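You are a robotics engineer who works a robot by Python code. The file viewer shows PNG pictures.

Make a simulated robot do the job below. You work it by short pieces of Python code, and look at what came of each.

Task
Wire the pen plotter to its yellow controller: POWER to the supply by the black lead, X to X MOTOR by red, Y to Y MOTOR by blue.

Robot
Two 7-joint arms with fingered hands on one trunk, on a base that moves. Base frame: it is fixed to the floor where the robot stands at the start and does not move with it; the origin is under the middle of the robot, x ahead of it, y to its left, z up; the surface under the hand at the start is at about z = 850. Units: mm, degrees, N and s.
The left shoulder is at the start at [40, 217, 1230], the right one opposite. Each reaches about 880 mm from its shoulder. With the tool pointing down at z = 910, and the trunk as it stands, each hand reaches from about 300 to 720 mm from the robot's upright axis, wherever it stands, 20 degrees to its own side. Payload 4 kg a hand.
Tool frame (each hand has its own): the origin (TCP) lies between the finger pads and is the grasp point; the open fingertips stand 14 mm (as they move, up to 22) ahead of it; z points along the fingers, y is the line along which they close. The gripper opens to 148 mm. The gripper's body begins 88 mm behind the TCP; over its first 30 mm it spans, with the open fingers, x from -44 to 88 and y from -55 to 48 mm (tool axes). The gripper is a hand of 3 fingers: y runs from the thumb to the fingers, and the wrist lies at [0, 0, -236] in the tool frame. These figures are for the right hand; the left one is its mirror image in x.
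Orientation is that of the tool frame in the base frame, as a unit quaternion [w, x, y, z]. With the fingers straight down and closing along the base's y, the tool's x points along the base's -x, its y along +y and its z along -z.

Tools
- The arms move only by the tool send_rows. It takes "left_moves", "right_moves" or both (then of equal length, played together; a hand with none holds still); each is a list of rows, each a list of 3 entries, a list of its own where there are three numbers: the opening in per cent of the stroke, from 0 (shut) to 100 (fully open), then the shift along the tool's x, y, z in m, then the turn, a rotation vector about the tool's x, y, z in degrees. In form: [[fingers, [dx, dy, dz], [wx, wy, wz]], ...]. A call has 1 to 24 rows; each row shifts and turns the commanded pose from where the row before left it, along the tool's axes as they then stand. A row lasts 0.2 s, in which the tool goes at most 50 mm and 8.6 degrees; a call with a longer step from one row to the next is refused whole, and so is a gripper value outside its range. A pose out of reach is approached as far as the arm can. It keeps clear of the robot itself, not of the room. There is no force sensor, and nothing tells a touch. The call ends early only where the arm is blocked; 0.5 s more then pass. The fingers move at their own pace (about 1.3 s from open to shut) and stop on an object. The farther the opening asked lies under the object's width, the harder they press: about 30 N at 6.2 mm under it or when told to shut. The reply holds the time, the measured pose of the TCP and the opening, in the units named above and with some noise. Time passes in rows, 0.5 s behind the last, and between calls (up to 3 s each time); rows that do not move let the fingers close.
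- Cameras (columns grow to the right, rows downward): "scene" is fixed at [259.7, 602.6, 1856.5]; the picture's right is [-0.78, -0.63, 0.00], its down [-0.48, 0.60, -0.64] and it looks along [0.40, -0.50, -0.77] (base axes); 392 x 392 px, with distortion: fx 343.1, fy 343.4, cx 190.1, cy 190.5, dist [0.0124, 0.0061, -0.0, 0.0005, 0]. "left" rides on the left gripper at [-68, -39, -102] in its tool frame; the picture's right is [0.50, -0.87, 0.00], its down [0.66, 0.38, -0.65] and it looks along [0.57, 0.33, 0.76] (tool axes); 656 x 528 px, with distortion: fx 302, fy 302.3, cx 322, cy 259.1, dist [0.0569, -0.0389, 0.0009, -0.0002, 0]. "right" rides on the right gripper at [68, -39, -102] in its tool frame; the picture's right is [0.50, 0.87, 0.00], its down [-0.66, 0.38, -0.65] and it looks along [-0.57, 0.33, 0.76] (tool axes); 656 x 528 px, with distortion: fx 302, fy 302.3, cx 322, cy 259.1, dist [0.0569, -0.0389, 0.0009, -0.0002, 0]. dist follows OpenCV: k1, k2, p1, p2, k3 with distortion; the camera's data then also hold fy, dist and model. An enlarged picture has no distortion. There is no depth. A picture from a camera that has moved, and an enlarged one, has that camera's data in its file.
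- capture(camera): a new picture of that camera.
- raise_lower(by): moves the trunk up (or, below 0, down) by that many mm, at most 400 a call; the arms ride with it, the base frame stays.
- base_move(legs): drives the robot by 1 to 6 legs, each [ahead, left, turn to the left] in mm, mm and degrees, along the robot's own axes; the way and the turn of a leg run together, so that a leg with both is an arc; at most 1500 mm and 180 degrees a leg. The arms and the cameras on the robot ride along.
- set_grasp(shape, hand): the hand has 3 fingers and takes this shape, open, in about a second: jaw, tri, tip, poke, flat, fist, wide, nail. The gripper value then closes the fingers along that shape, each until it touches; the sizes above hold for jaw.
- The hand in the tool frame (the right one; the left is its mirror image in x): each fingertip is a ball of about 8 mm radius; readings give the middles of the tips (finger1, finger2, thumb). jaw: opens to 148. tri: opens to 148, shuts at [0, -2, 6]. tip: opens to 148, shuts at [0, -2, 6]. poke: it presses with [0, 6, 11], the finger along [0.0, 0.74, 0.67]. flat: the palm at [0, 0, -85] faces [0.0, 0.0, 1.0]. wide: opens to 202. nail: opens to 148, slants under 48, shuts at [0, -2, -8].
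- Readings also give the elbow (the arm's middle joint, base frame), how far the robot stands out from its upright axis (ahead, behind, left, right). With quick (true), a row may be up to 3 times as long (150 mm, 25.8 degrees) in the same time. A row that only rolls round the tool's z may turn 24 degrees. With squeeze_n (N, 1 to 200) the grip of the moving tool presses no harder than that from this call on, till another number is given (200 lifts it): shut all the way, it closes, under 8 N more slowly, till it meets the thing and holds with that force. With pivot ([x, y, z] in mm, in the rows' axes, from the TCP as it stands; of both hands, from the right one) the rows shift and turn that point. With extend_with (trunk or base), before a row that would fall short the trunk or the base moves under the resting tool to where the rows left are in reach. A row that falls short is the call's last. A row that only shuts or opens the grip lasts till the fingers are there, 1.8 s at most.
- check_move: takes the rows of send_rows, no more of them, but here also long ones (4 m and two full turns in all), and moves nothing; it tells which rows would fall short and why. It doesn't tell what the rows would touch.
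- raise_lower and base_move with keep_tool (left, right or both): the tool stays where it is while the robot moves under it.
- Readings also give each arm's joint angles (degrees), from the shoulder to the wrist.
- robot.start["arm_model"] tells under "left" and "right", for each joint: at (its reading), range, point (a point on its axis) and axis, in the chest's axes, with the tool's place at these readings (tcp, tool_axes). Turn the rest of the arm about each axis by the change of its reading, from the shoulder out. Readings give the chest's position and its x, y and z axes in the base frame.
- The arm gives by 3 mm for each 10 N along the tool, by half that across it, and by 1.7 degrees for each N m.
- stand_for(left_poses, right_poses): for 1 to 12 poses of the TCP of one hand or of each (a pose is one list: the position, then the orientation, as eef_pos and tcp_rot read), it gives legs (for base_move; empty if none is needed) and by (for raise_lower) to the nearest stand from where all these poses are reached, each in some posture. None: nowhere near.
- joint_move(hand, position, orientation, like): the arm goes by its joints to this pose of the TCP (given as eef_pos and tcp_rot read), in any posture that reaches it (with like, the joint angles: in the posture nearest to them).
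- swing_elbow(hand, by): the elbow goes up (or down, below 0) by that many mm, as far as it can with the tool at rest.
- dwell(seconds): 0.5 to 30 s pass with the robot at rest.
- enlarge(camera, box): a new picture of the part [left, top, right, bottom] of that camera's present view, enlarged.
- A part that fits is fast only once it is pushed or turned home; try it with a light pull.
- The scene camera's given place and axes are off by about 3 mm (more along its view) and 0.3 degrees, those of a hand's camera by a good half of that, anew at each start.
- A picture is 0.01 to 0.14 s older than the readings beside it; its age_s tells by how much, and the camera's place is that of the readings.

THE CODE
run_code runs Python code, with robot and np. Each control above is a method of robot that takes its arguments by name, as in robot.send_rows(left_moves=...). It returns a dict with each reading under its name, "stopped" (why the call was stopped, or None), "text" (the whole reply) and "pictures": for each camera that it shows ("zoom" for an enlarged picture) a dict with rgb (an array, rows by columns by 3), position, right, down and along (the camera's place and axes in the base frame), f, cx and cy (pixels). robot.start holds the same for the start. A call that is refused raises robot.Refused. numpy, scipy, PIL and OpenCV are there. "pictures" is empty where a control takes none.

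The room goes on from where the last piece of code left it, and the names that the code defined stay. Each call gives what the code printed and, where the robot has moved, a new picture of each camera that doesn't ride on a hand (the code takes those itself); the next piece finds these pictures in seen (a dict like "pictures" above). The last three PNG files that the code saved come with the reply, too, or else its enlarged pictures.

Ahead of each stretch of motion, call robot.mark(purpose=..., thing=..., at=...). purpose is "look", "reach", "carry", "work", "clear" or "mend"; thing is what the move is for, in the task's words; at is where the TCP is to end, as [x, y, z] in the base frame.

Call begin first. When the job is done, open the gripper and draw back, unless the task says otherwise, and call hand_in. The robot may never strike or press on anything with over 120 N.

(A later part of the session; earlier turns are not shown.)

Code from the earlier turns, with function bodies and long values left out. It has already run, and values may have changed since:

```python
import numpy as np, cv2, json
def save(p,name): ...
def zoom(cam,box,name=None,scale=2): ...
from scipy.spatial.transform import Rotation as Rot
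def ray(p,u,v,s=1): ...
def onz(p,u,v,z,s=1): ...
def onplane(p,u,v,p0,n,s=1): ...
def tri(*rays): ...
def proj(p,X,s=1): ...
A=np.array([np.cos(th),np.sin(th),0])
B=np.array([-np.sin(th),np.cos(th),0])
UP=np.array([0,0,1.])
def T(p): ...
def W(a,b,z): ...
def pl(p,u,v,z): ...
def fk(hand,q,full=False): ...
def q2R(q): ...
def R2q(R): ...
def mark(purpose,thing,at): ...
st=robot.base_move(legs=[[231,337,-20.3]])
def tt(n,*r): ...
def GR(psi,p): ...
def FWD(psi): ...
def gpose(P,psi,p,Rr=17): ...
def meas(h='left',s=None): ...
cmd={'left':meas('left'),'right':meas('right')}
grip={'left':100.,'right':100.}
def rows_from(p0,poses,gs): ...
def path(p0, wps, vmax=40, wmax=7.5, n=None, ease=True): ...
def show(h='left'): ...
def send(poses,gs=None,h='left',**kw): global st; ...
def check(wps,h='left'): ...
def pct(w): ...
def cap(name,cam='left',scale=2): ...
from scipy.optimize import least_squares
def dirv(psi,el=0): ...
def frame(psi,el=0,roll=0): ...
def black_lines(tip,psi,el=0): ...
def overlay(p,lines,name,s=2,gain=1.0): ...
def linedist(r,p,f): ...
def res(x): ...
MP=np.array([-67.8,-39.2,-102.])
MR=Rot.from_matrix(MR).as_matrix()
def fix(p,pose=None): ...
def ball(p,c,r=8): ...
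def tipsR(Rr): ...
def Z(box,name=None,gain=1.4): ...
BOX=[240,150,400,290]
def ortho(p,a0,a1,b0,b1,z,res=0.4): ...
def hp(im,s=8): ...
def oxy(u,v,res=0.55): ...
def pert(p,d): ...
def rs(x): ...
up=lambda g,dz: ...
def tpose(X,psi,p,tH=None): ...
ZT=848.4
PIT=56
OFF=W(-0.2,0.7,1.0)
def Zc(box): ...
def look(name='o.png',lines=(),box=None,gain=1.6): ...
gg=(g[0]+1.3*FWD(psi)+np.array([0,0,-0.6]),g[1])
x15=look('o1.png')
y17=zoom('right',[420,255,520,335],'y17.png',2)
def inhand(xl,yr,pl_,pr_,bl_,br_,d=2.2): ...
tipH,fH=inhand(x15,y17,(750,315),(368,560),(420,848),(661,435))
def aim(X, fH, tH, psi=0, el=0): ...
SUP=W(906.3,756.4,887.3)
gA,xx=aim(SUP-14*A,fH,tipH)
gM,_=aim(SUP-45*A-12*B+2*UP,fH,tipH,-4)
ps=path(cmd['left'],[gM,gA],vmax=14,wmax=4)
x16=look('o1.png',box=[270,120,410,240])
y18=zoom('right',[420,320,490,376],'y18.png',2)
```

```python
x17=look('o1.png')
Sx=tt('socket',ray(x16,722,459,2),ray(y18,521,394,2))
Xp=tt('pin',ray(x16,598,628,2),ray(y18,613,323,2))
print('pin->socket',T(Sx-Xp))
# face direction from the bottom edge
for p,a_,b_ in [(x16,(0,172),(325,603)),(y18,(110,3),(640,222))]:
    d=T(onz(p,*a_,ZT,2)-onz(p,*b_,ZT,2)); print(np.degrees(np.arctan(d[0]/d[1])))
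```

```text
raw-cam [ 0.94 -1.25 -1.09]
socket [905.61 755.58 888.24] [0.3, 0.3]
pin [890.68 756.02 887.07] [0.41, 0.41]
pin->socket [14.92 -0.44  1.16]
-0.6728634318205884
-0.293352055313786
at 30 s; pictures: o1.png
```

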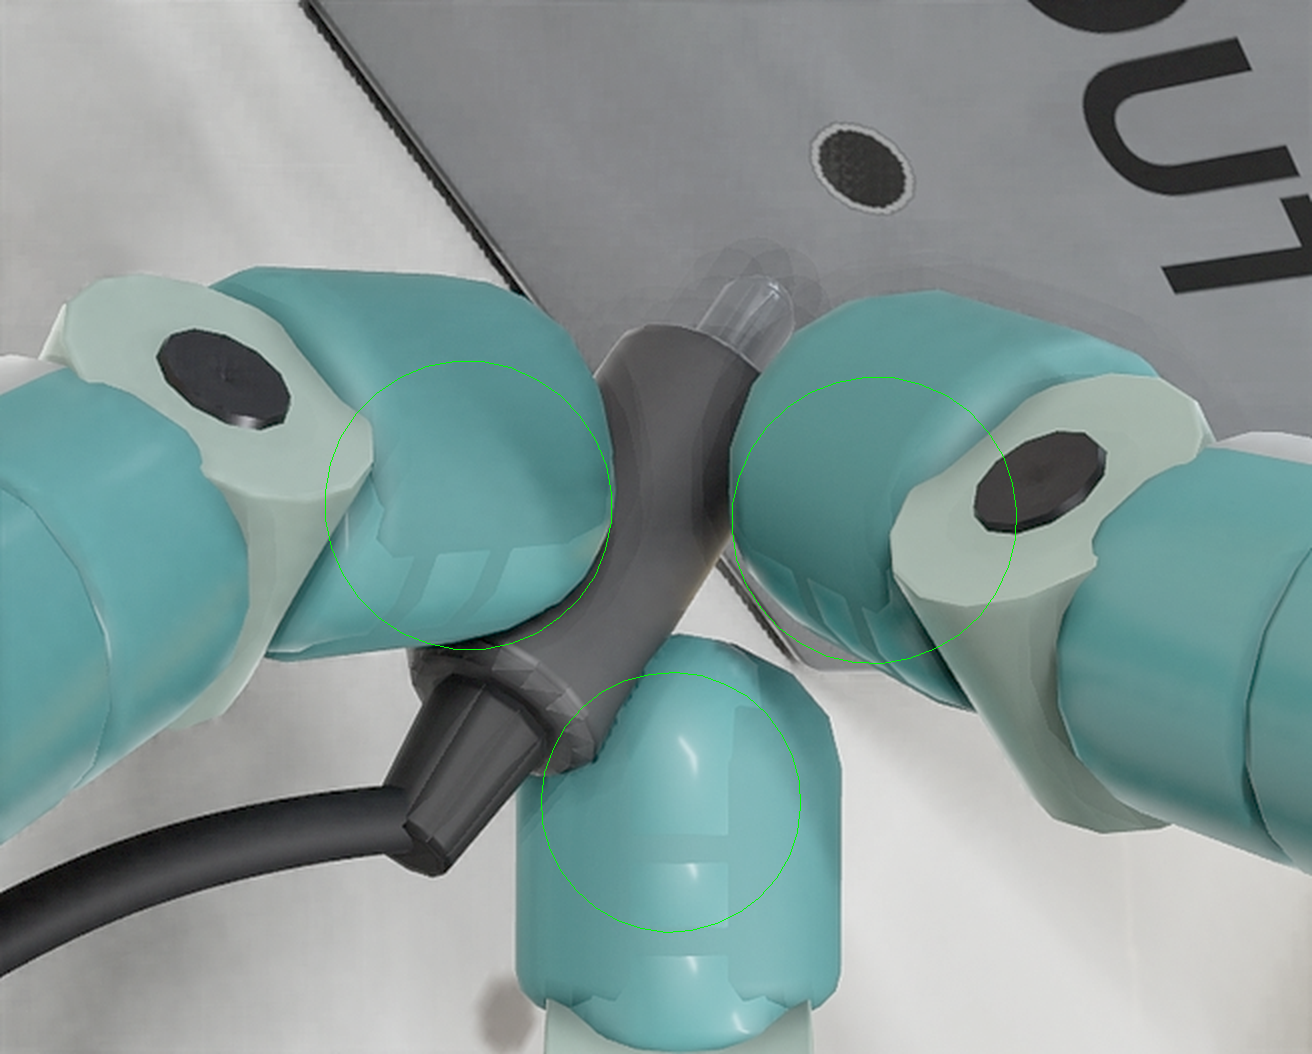

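```python
sh=lambda g,a=0,b=0,z=0:(g[0]+W(a,b,z),g[1])
g0=sh(cmd['left'],0,-0.4,1.2)
mark('work','black lead plug into the supply',sh(g0,23)[0])
send([sh(g0,5),sh(g0,10),sh(g0,13),sh(g0,16),sh(g0,19)])
x18=look('o1.png')
y19=zoom('right',[420,320,490,376],'y19.png',2)
```

```text
left t 32.2 stopped None TCP [874.43 758.26 900.8 ] err(a,b,z) [-2.05  2.21  0.01] rot err [-0.13  0.32 -0.06] w 10.3
  tips [[-11.7, 6.9, 5.6], [10.5, 7.2, 5.3], [0.0, -13.2, 6.3]] ->  [[876.0, 769.9, 891.9], [874.5, 747.7, 891.9], [886.9, 757.7, 908.5]]
  q [39.0, 43.2, -37.1, 79.4, -158.2, 45.8, 12.0] elbow [ 400.41  827.68 1025.4 ] chest [ 173.71  372.62 1227.8 ]
raw-cam [-0.81  0.66 -2.49]
at 32 s; pictures: scene, o1.png, y19.png
```

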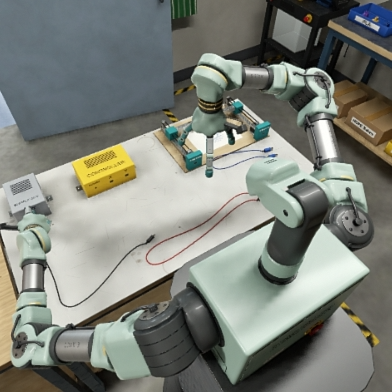

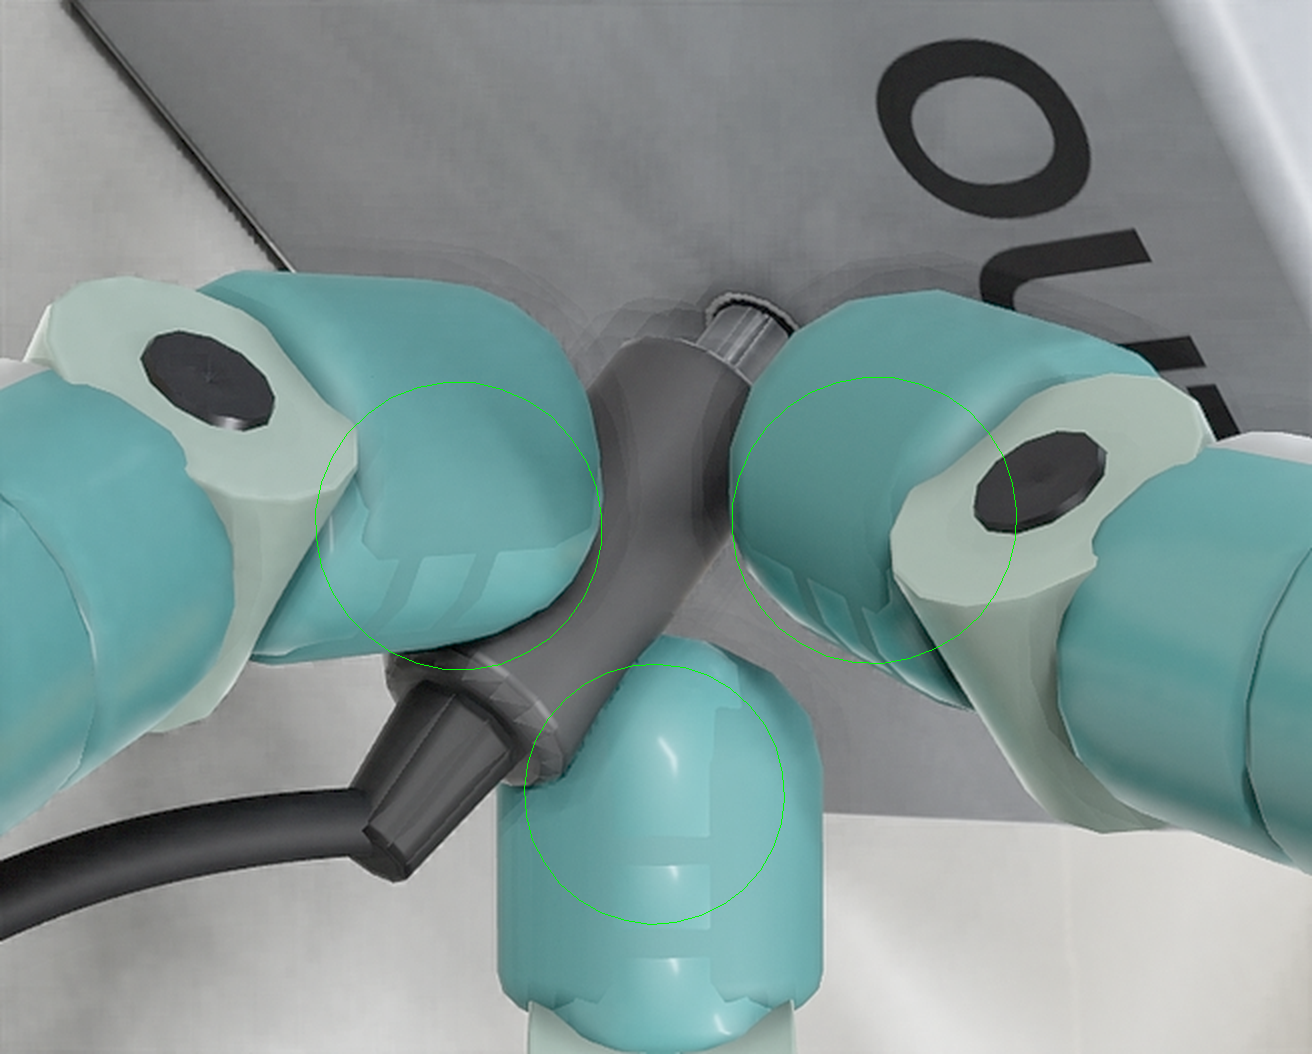

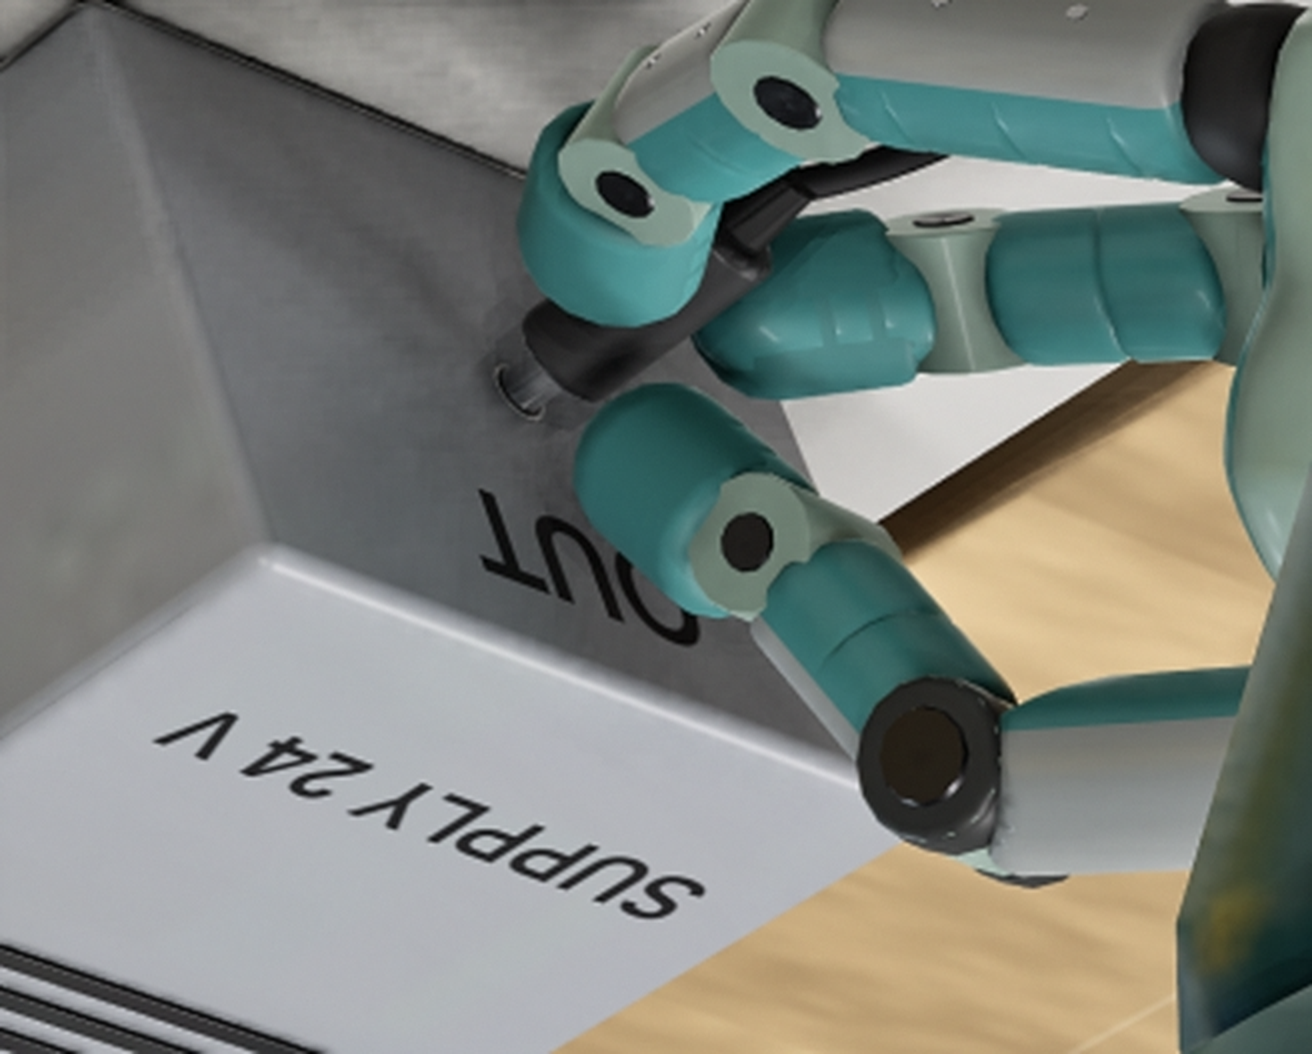

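```python
x18c=fix(x18,(cmd['left'][0]+W(-1.6,1.8,-0.6),cmd['left'][1]))
Sx=tt('socket',ray(x18c,750,333,2),ray(y19,519,392,2))
E=tt('boot',ray(x18c,385,855,2),ray(y19,797,193,2)); d=T(Sx-E); print(d,np.degrees(d[1:]/d[0]))
Sx=tt('socket',ray(x17,862,168,2),ray(y18,521,394,2));Xp=tt('pin',ray(x17,757,311,2),ray(y18,613,323,2))
E=tt('boot',ray(x17,426,850,2),ray(y18,903,122,2)); d=T(Xp-E); print(d,np.degrees(d[1:]/d[0]))
```

```text
socket [906.39 756.69 887.24] [0.3, 0.3]
boot [862.1  757.71 885.28] [0.16, 0.16]
[44.29 -1.02  1.96] [-1.32  2.53]
socket [905.64 755.63 888.2 ] [0.3, 0.3]
pin [890.76 756.09 887.05] [0.45, 0.45]
boot [845.59 755.76 886.86] [0.26, 0.26]
[45.18  0.33  0.19] [0.42 0.24]
at 32 s; pictures: none, as the robot has not moved
```

```python
g1=sh(cmd['left'],0,-1.0,1.3)
send([g1,sh(g1,3),sh(g1,6),sh(g1,8.5)],pct(5.5),squeeze_n=6)
x19=look('o1.png')
y20=zoom('right',[420,320,490,376],'y20.png',2)
```

```text
left t 33.6 stopped None TCP [884.99 756.   902.1 ] err(a,b,z) [0.   0.94 0.01] rot err [-0.09  0.1  -0.08] w 9.9
  tips [[-10.1, 4.5, 4.1], [10.8, 3.0, 4.2], [-0.3, -7.0, 3.1]] ->  [[886.5, 766.0, 896.1], [886.4, 745.1, 897.3], [891.4, 756.0, 906.3]]
  q [40.6, 42.2, -37.5, 77.3, -157.3, 45.3, 10.9] elbow [ 412.23  825.14 1030.7 ] chest [ 173.93  372.6  1227.9 ]
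raw-cam [-0.11  1.03 -0.39]
at 34 s; pictures: scene, o1.png, y20.png
```

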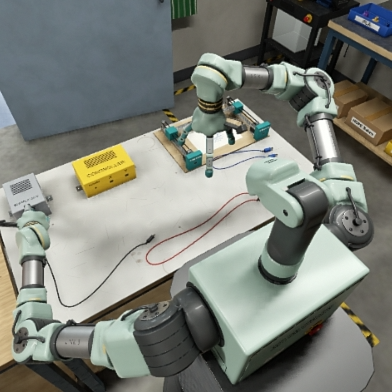

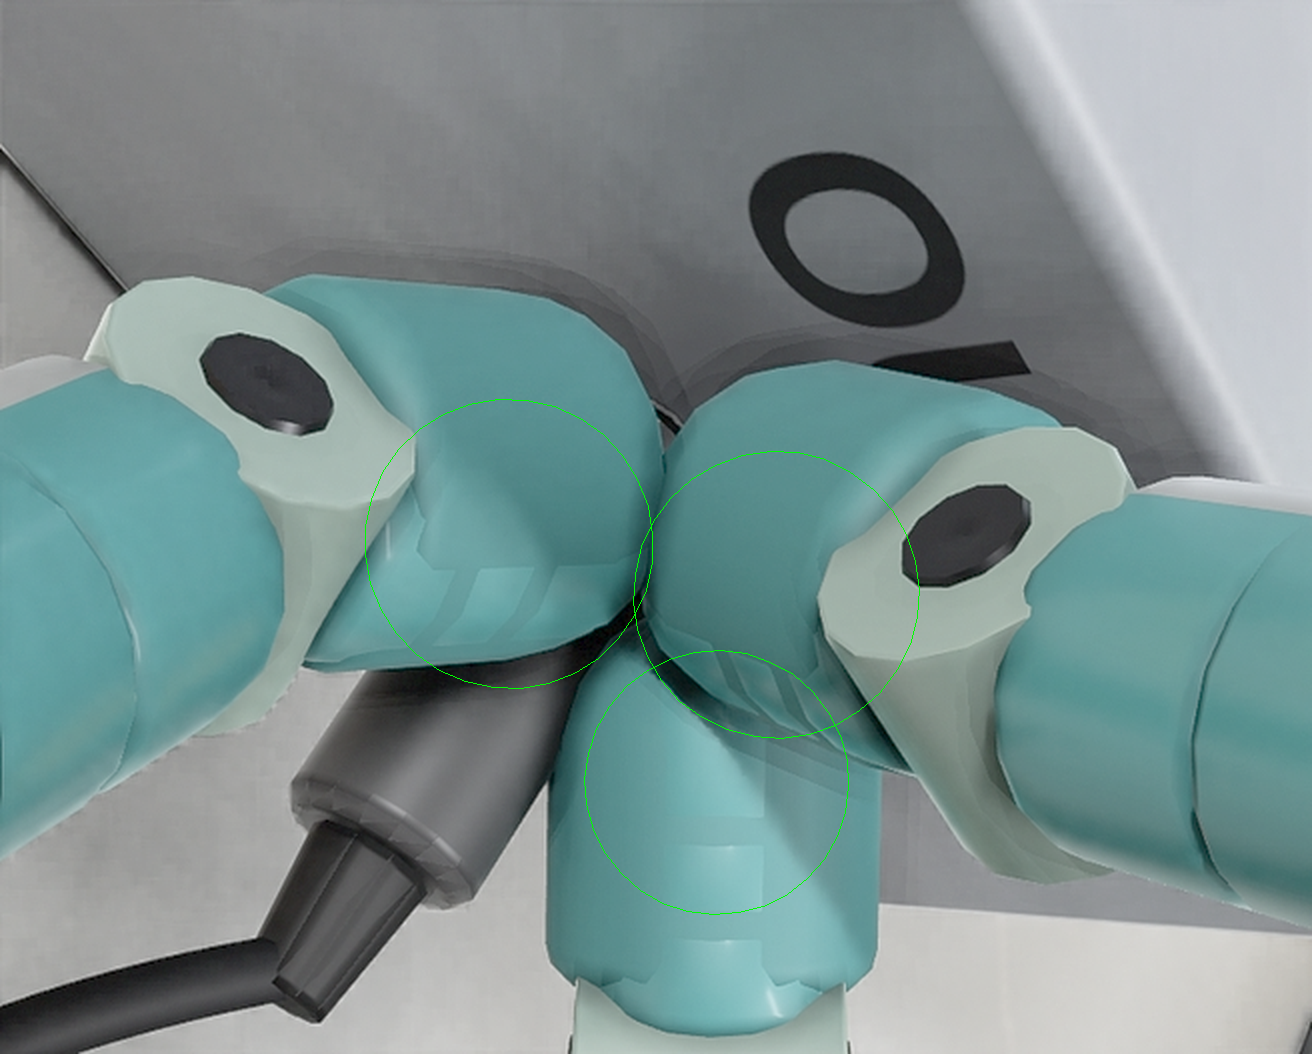

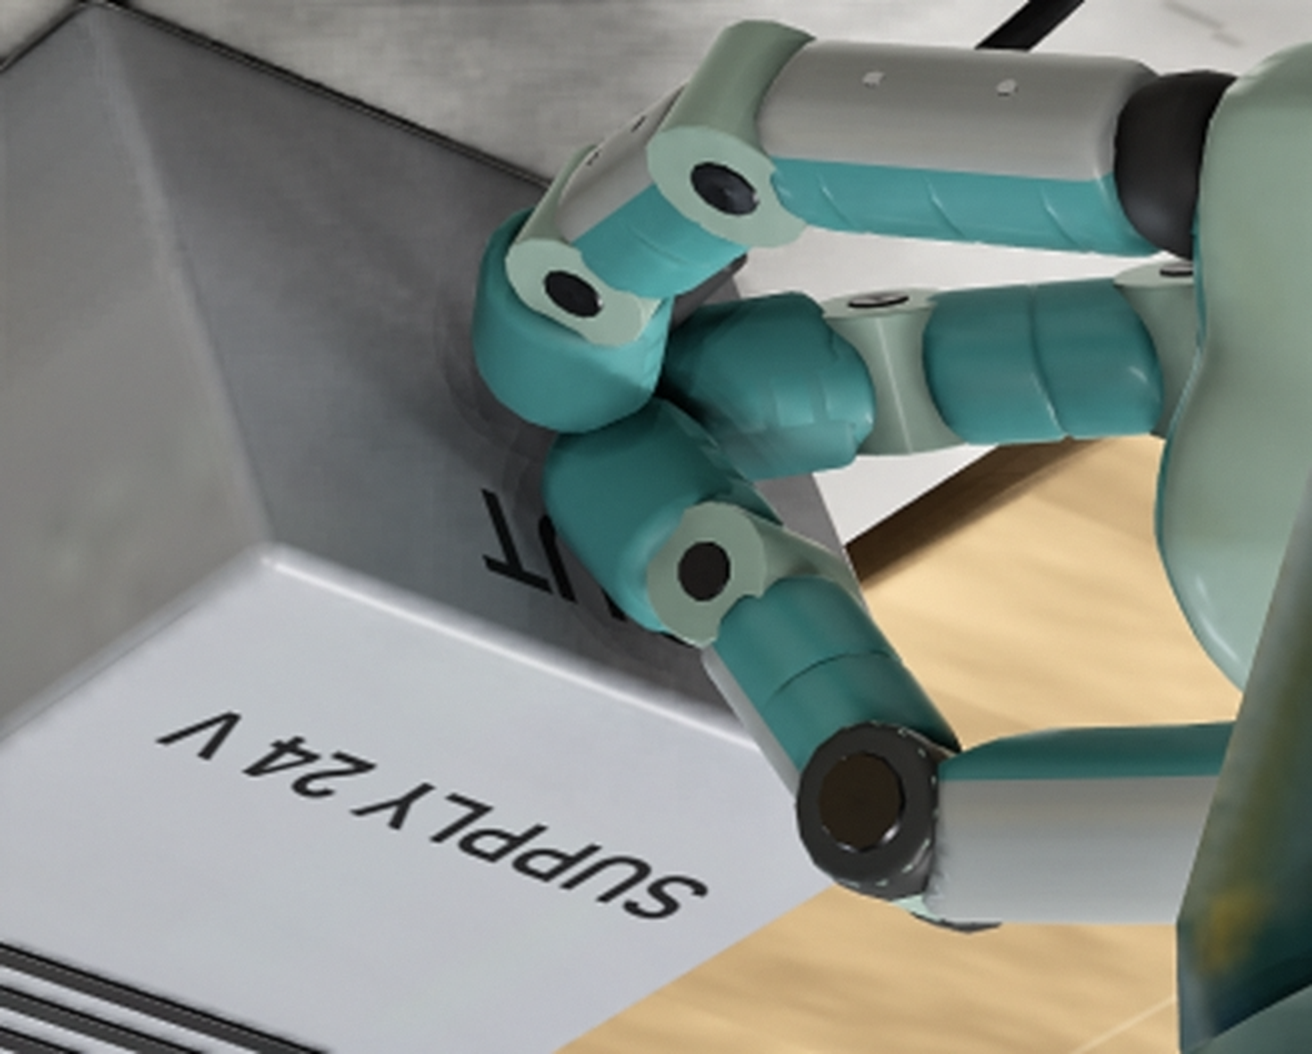

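```python
def black_lines(tip,psi,el=0):
    f,l,u=frame(psi,el); t=np.linspace(0,2*np.pi,25); out=[]
    for s,r in [(0,1.4),(1.6,2.75),(10,2.75),(10,5.7),(10.8,6.5),(36.7,6.5),(37.5,5.7),(37.5,3.6),(47,2.4)]:
        out.append(tip-s*f+r*(np.outer(np.cos(t),l)+np.outer(np.sin(t),u)))
    return out
x19c=fix(x19,(cmd['left'][0]+W(-0.1,1.0,0.1),cmd['left'][1]))
S0=W(906.2,756.3,887.5)
print(proj(x19c,S0,2))
def res(x):
    f=dirv(x[1],x[2]); tip=S0+x[0]*f; out=[]
    for uv,r in [((297,778),6.5),((360,675),6.5),((475,895),6.5),((560,720),6.5)]:
        out.append(abs(linedist(ray(x19c,*uv,2),tip,f))-r)
    out+=list((proj(x19c,tip-47*f,2)[0]-[298,998])/18)
    out.append(x[1]/3)
    return out
so=least_squares(res,[3,0,0]); print(so.x,so.fun)
f=dirv(so.x[1],so.x[2]); overlay(x19c,black_lines(S0+so.x[0]*f,so.x[1],so.x[2]),'o1.png',gain=1.6)
overlay(y20,black_lines(S0+so.x[0]*f,so.x[1],so.x[2]),'o2.png',gain=1.6)
s15=zoom('scene',[0,185,66,251],'s15.png',2)
```

```text
[[647.58 431.76]]
[3.02 0.6  2.04] [-0.31  0.   -0.28 -1.47 -0.63 -0.41  0.2 ]
at 34 s; pictures: o1.png, o2.png, s15.png
```

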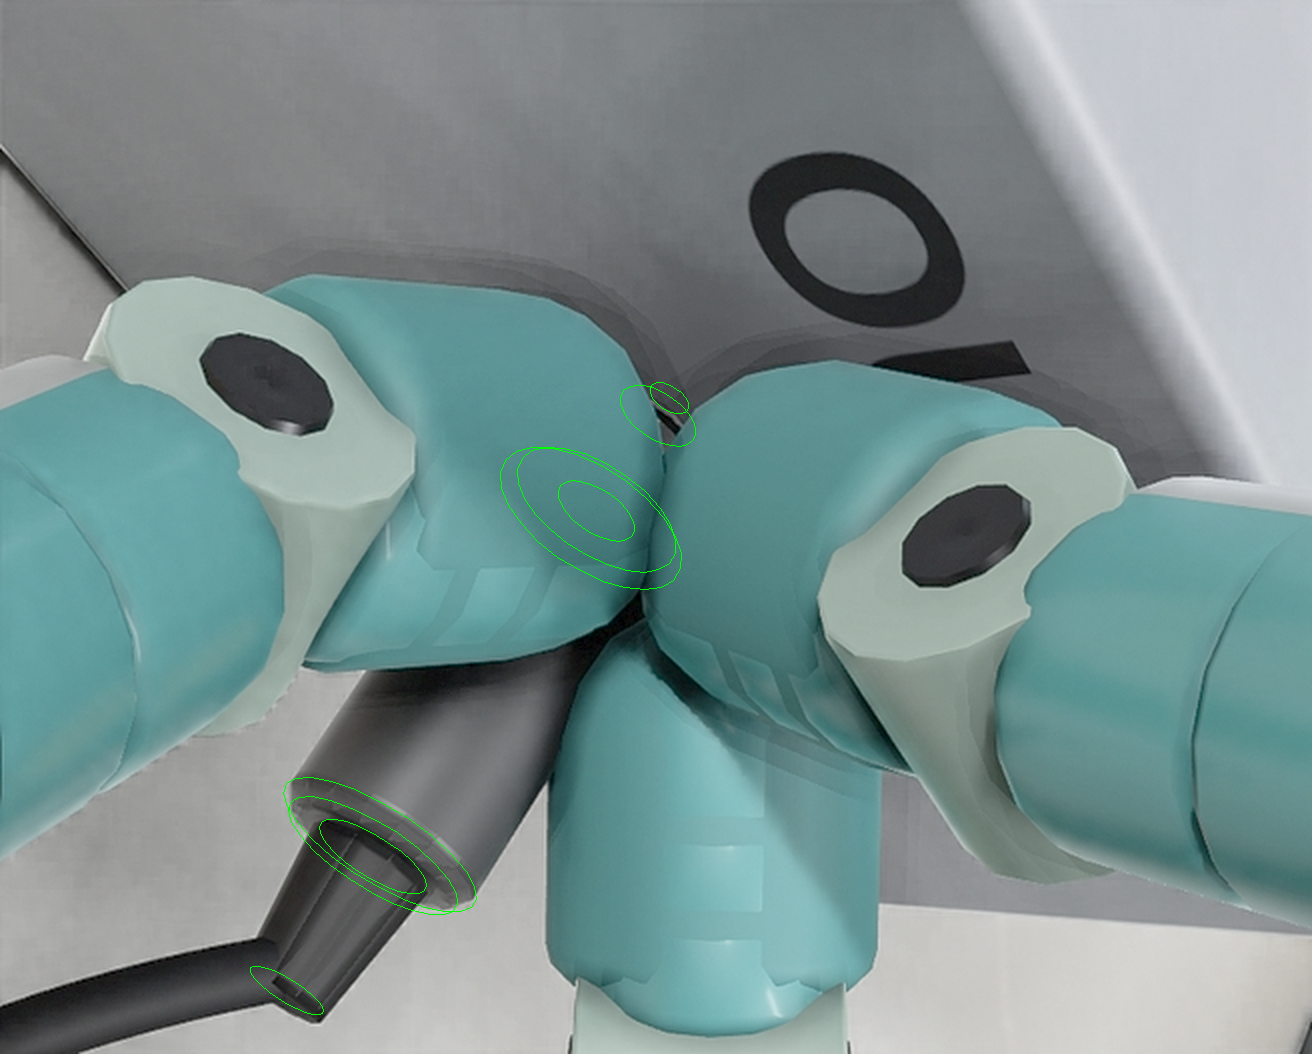

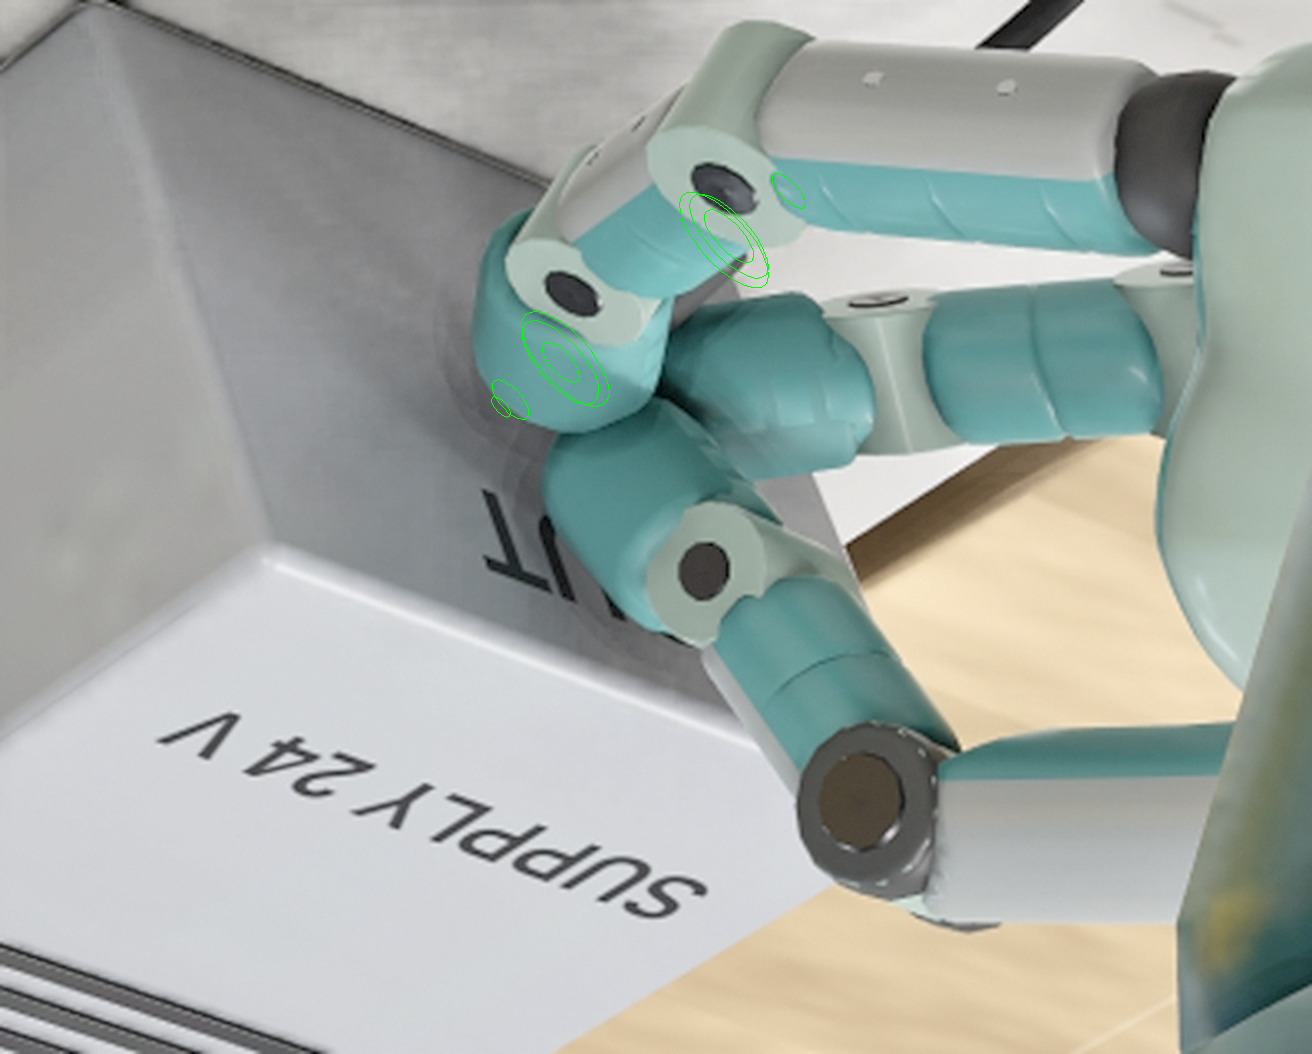

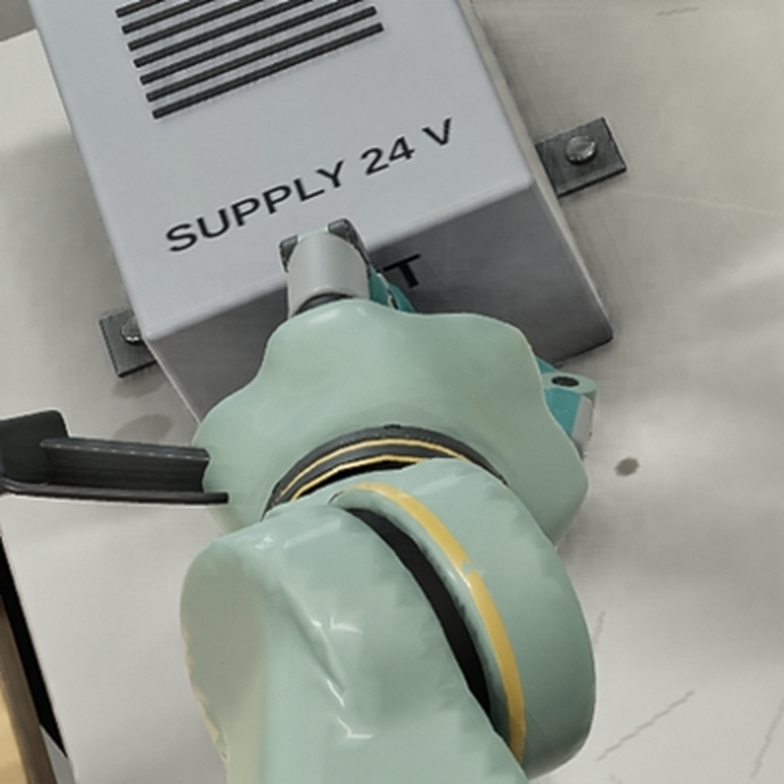

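```python
OFF=W(0.1,1.2,0.2)
PB=W(864.3,756.2,886.3)
gB=gpose(PB-OFF,0.5,58,12)
mark('mend','black lead plug in the supply',gB[0])
c=cmd['left']
print(T(gB[0]-c[0]))
ps=path(c,[gB],n=3,ease=False)
send([c]+ps,pct(19))
x20=look('o1.png',black_lines(S0+3*A,0.5,0))
y21=zoom('right',[420,320,490,376],'y21.png',2)
```

```text
[-22.69  -0.07  -7.73]
left t 35.4 stopped None TCP [865.94 756.7  895.7 ] err(a,b,z) [3.65 1.72 1.33] rot err [-0.47 -0.04 -0.76] w 19.7
  tips [[-14.9, 9.1, 5.7], [15.1, 8.3, 6.1], [-0.8, -17.9, 5.5]] ->  [[866.0, 771.5, 884.8], [866.7, 741.5, 885.6], [880.1, 757.5, 908.0]]
  q [38.0, 44.3, -39.3, 82.3, -164.4, 46.1, 20.8] elbow [ 397.05  834.12 1026.9 ] chest [ 173.16  373.8  1228.3 ]
raw-cam [5.17 1.41 1.64]
at 35 s; pictures: scene, o1.png, y21.png
```

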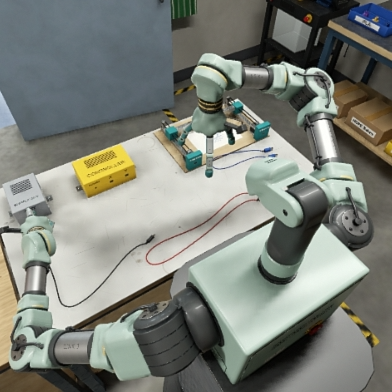

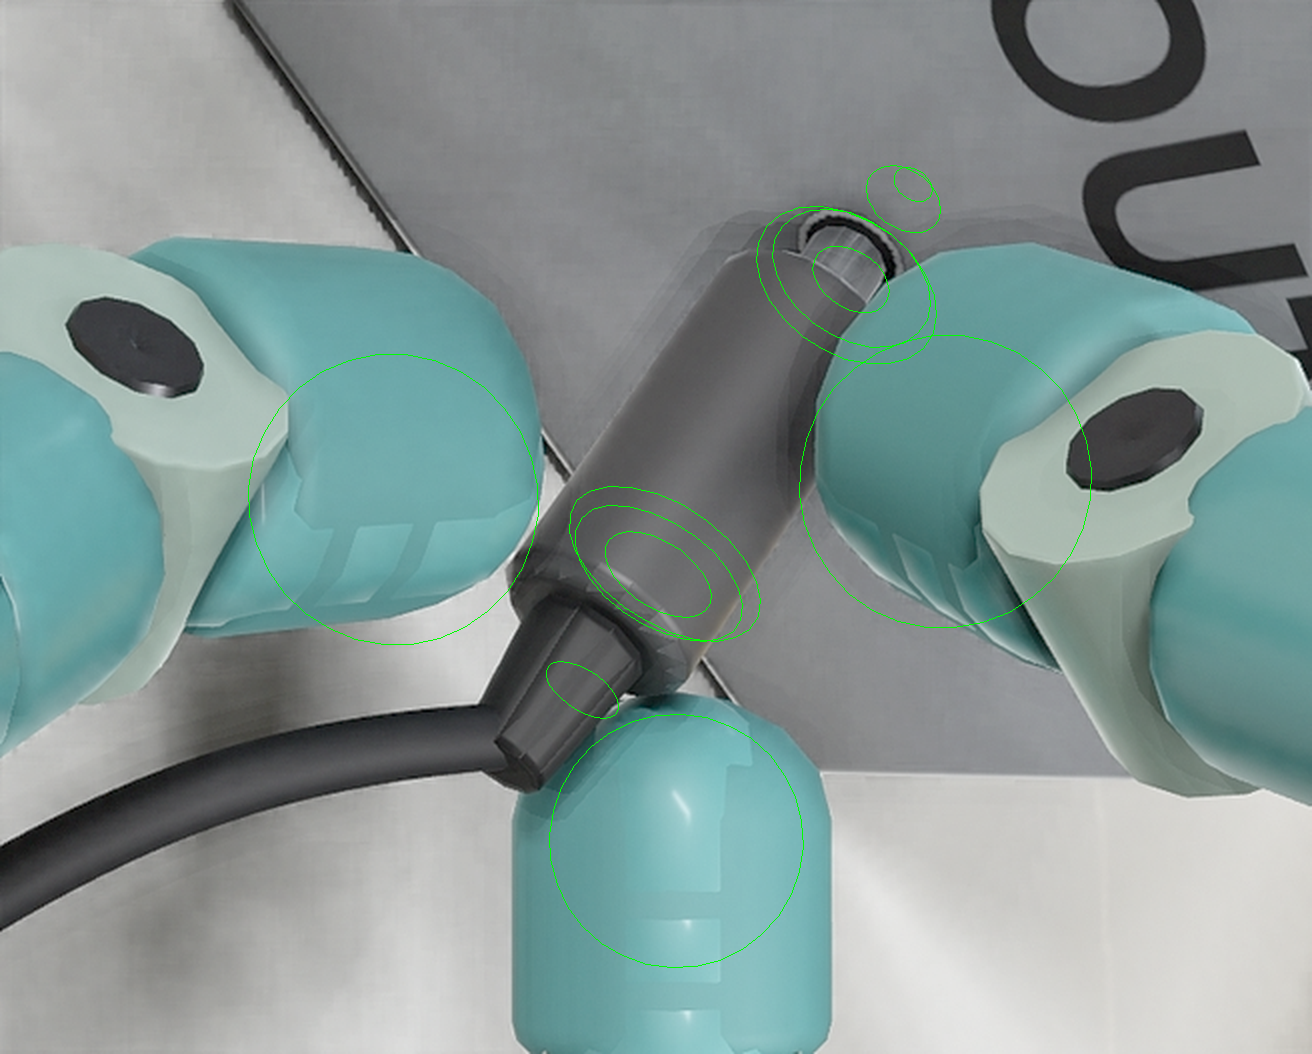

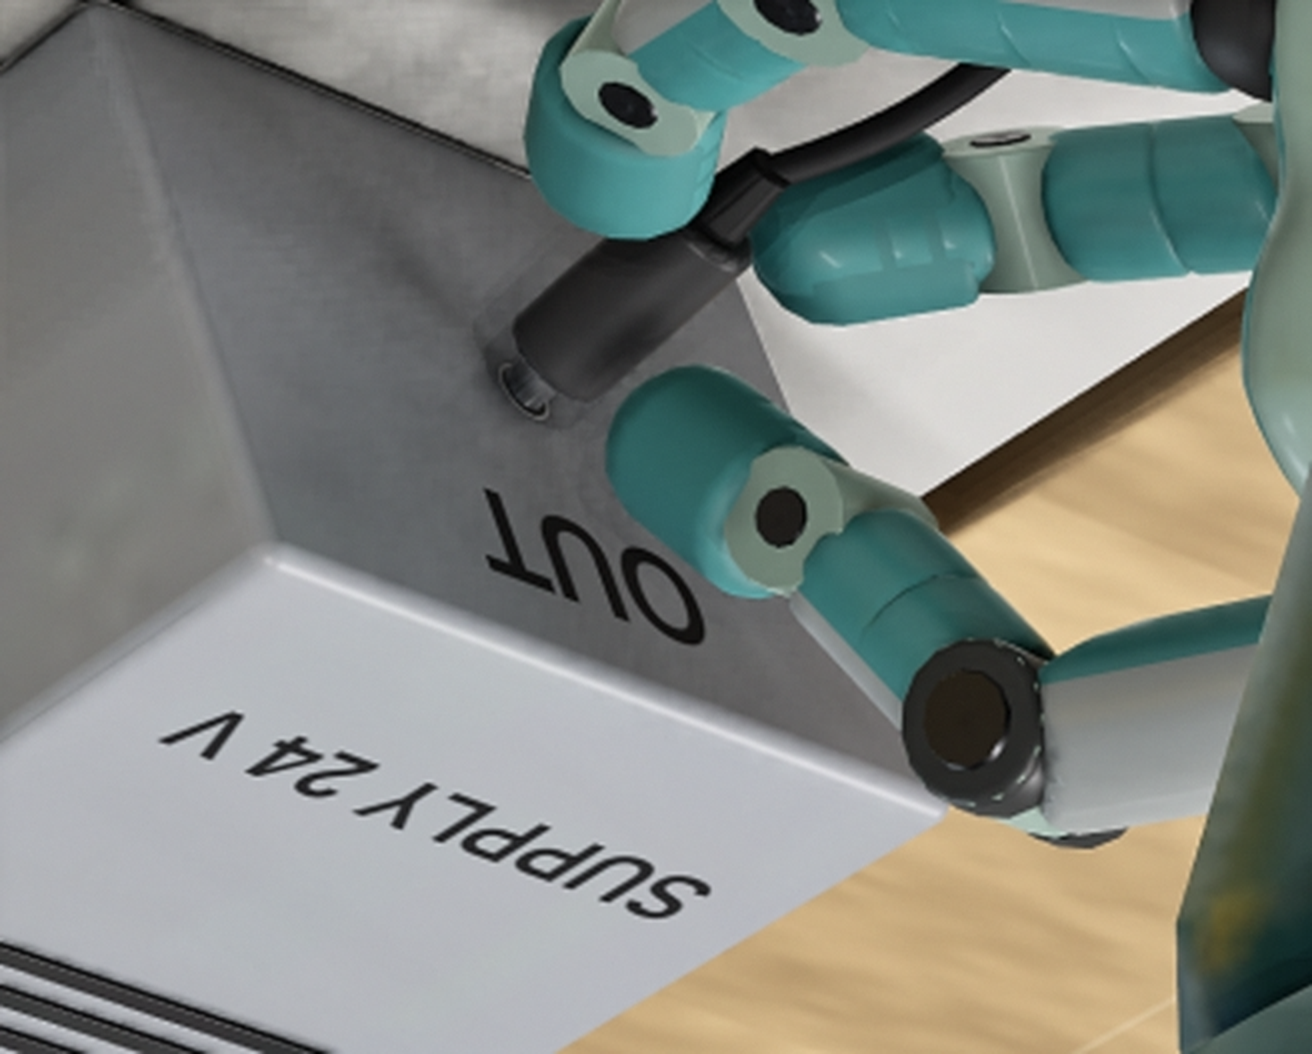

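```python
def chest():
    return np.array(st['chest position'],float),np.array(st['chest axes'],float).T
def ik(hand,pose,q0,fixj=None,ch=None):
    c0,Cr=ch or chest(); Pt=Cr.T@(pose[0]-c0); Rt=Cr.T@pose[1]
    def f(q):
        P,R=fk(hand,q); r=list(P-Pt)+list(np.degrees(Rot.from_matrix(R.T@Rt).as_rotvec())*3)
        if fixj: r.append(q[fixj[0]]-fixj[1])
        else: r+=list((q-q0)*1e-3)
        return r
    so=least_squares(f,np.array(q0,float)); pts=fk(hand,so.x,True)[2]
    return so.x,T(c0+Cr@pts[3]),np.abs(so.fun[:6]).max()
q=np.array(st['left_joint angles']); print(q)
for j3 in range(-10,-101,-10):
    print(j3,*ik('left',meas(),q,(2,j3)))
print(robot.check_move(left_moves=[[grip['left'],[0,0,0],[0,0,0]]])['text'])
```

```text
[  38.    44.3  -39.3   82.3 -164.4   46.1   20.8]
-10 [  29.93   28.79  -10.     80.81 -167.9    57.28  -10.27] [392.29 762.38 964.04] 1.7053025658242404e-13
-20 [  31.8    34.71  -20.     80.81 -165.55   52.85    0.57] [390.82 790.6  983.57] 2.8421709430404007e-13
-30 [  34.76   39.77  -30.     80.81 -164.18   48.77   10.92] [ 392.33  813.19 1005.15] 4.372024693883727e-13
-40 [  38.65   43.9   -40.     80.81 -163.72   45.12   20.8 ] [ 396.01  830.47 1027.19] 5.684341886080801e-13
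-50 [  43.26   47.13  -50.     80.81 -164.08   41.93   30.29] [ 401.15  843.19 1048.79] 3.410605131648481e-13
-60 [  48.41   49.53  -60.     80.81 -165.16   39.16   39.54] [ 407.28  852.18 1069.56] 1.1368683772161603e-13
-70 [  53.96   51.18  -70.     80.81 -166.92   36.79   48.7 ] [ 414.13  858.13 1089.45] 1.7053025658242404e-13
-80 [  59.75   52.14  -80.     80.81 -169.33   34.77   57.97] [ 421.58  861.52 1108.6 ] 1.7053025658242404e-13
-90 [  65.65   52.45  -90.     80.81 -172.39   33.1    67.52] [ 429.62  862.65 1127.23] 1.1368683772161603e-13
-100 [  71.56   52.13 -100.     80.81 -176.15   31.78   77.54] [ 438.32  861.62 1145.56] 4.286895999240893e-14
every row is in reach
left fingertips at the last pose, as now bent (base frame): [[1082.0, 420.0, 886.0], [1071.0, 392.0, 886.0], [1090.0, 401.0, 909.0]]
at 35 s; pictures: scene
```

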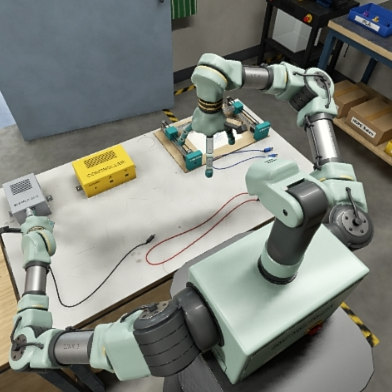

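```python
def Zm(z):
    # camera pose from the mean of the readings and the camera's own data
    P,R=meas(); C=np.c_[z['raw']['right'],z['raw']['down'],z['raw']['along']]; R2_=Rot.from_matrix(C@MR.T)
    Rm=Rot.from_matrix(np.array([R,R2_.as_matrix()])).mean().as_matrix(); P2=z['raw']['position']-Rm@MP
    return fix(z,(0.6*P+0.4*P2,Rm))
x20c=Zm(x20)
Sx=tt('socket',ray(x20c,851,257,2),ray(y21,525,392,2))
E=tt('boot',ray(x20c,520,762,2),ray(y21,773,168,2)); d=T(Sx-E); print(d,np.degrees(d[1:]/d[0]),47-np.linalg.norm(d))
f=(Sx-E)/np.linalg.norm(d); print('rear face',T(E+9.5*f))
overlay(x20c,black_lines(E+47*f,np.degrees(d[1]/d[0]),np.degrees(d[2]/d[0])),'o1.png',gain=1.6)
```

```text
socket [905.71 755.98 887.68] [0.04, 0.04]
boot [862.45 753.47 883.83] [0.43, 0.43]
[43.26  2.51  3.85] [3.33 5.09] 3.493213793866012
rear face [871.9  754.02 884.67]
at 35 s; pictures: o1.png
```

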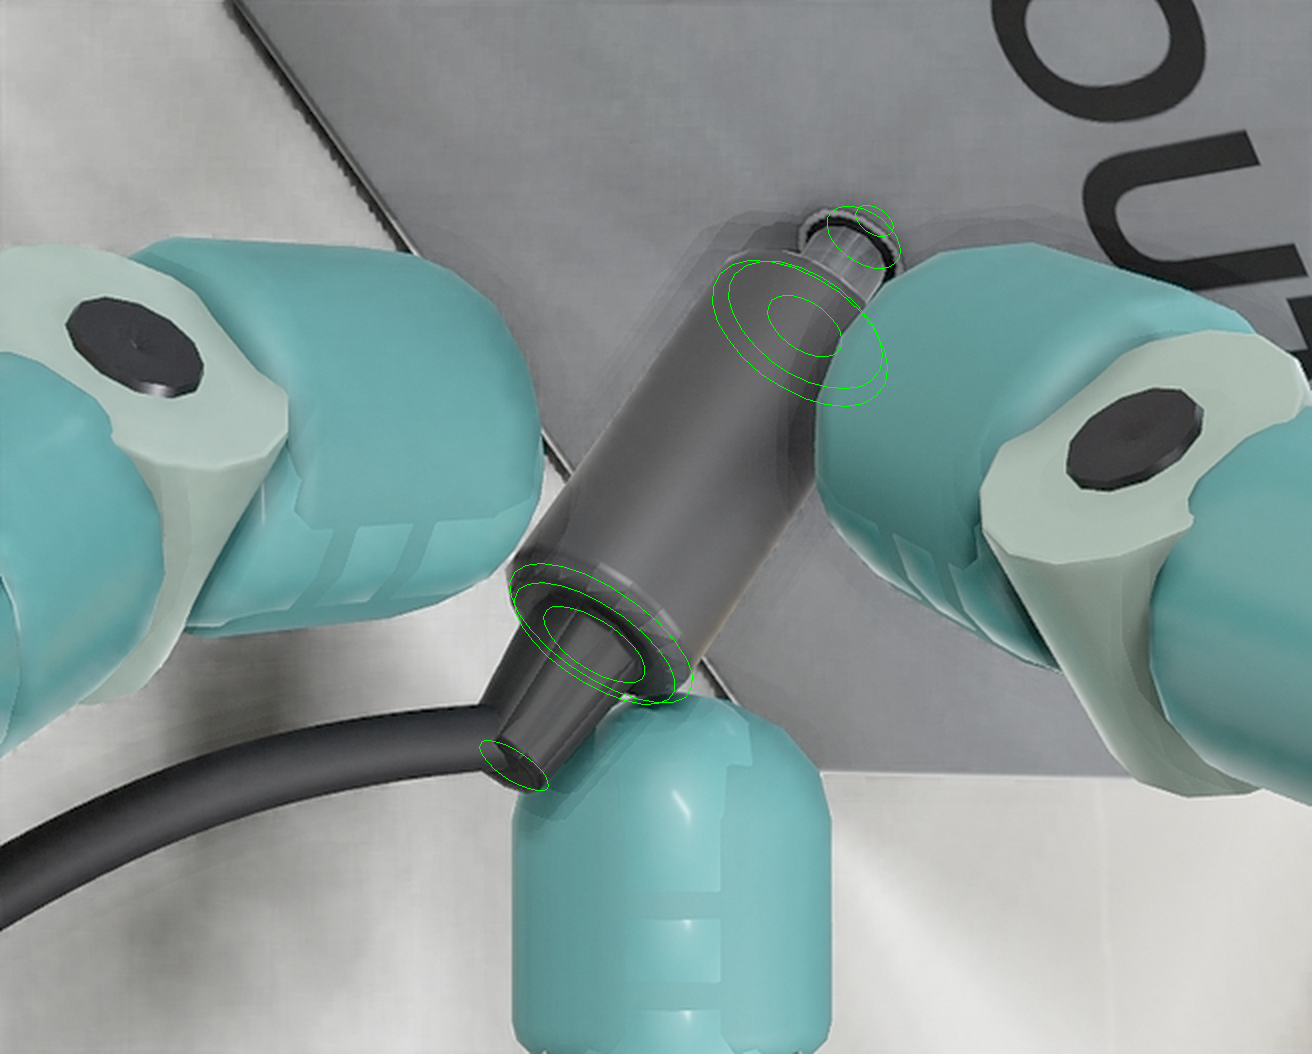

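```python
OFF=W(0.3,1.3,0.2)
gB=gpose(W(864.8,754.5,884.2)-OFF,-3,58,10.5)
gC=gpose(W(865.8,755.8,887.2)-OFF,-3,58,10.5)
send([gB,gB,gB,gC,gC],[pct(19),pct(19),pct(4),pct(4),pct(4)],squeeze_n=4)
x21=Zm(Zc(BOX)); overlay(x21,black_lines(W(905.8+3.5,756,887.6),0.5,0),'o1.png',gain=1.6)
y22=zoom('right',[420,320,490,376],'y22.png',2)
```

```text
left t 37.4 stopped None TCP [866.12 756.23 895.6 ] err(a,b,z) [2.92 1.61 0.97] rot err [-0.19  0.32 -0.75] w 13.2
  tips [[-12.4, 7.6, 6.5], [12.4, 7.1, 4.7], [-0.3, -13.3, 5.1]] ->  [[868.4, 768.5, 885.7], [865.5, 743.8, 887.1], [877.5, 755.8, 904.1]]
  q [39.3, 45.7, -41.2, 80.8, -157.0, 42.5, 16.1] elbow [ 395.25  836.96 1033.5 ] chest [ 172.75  373.76 1228.3 ]
at 37 s; pictures: scene, o1.png, y22.png
```

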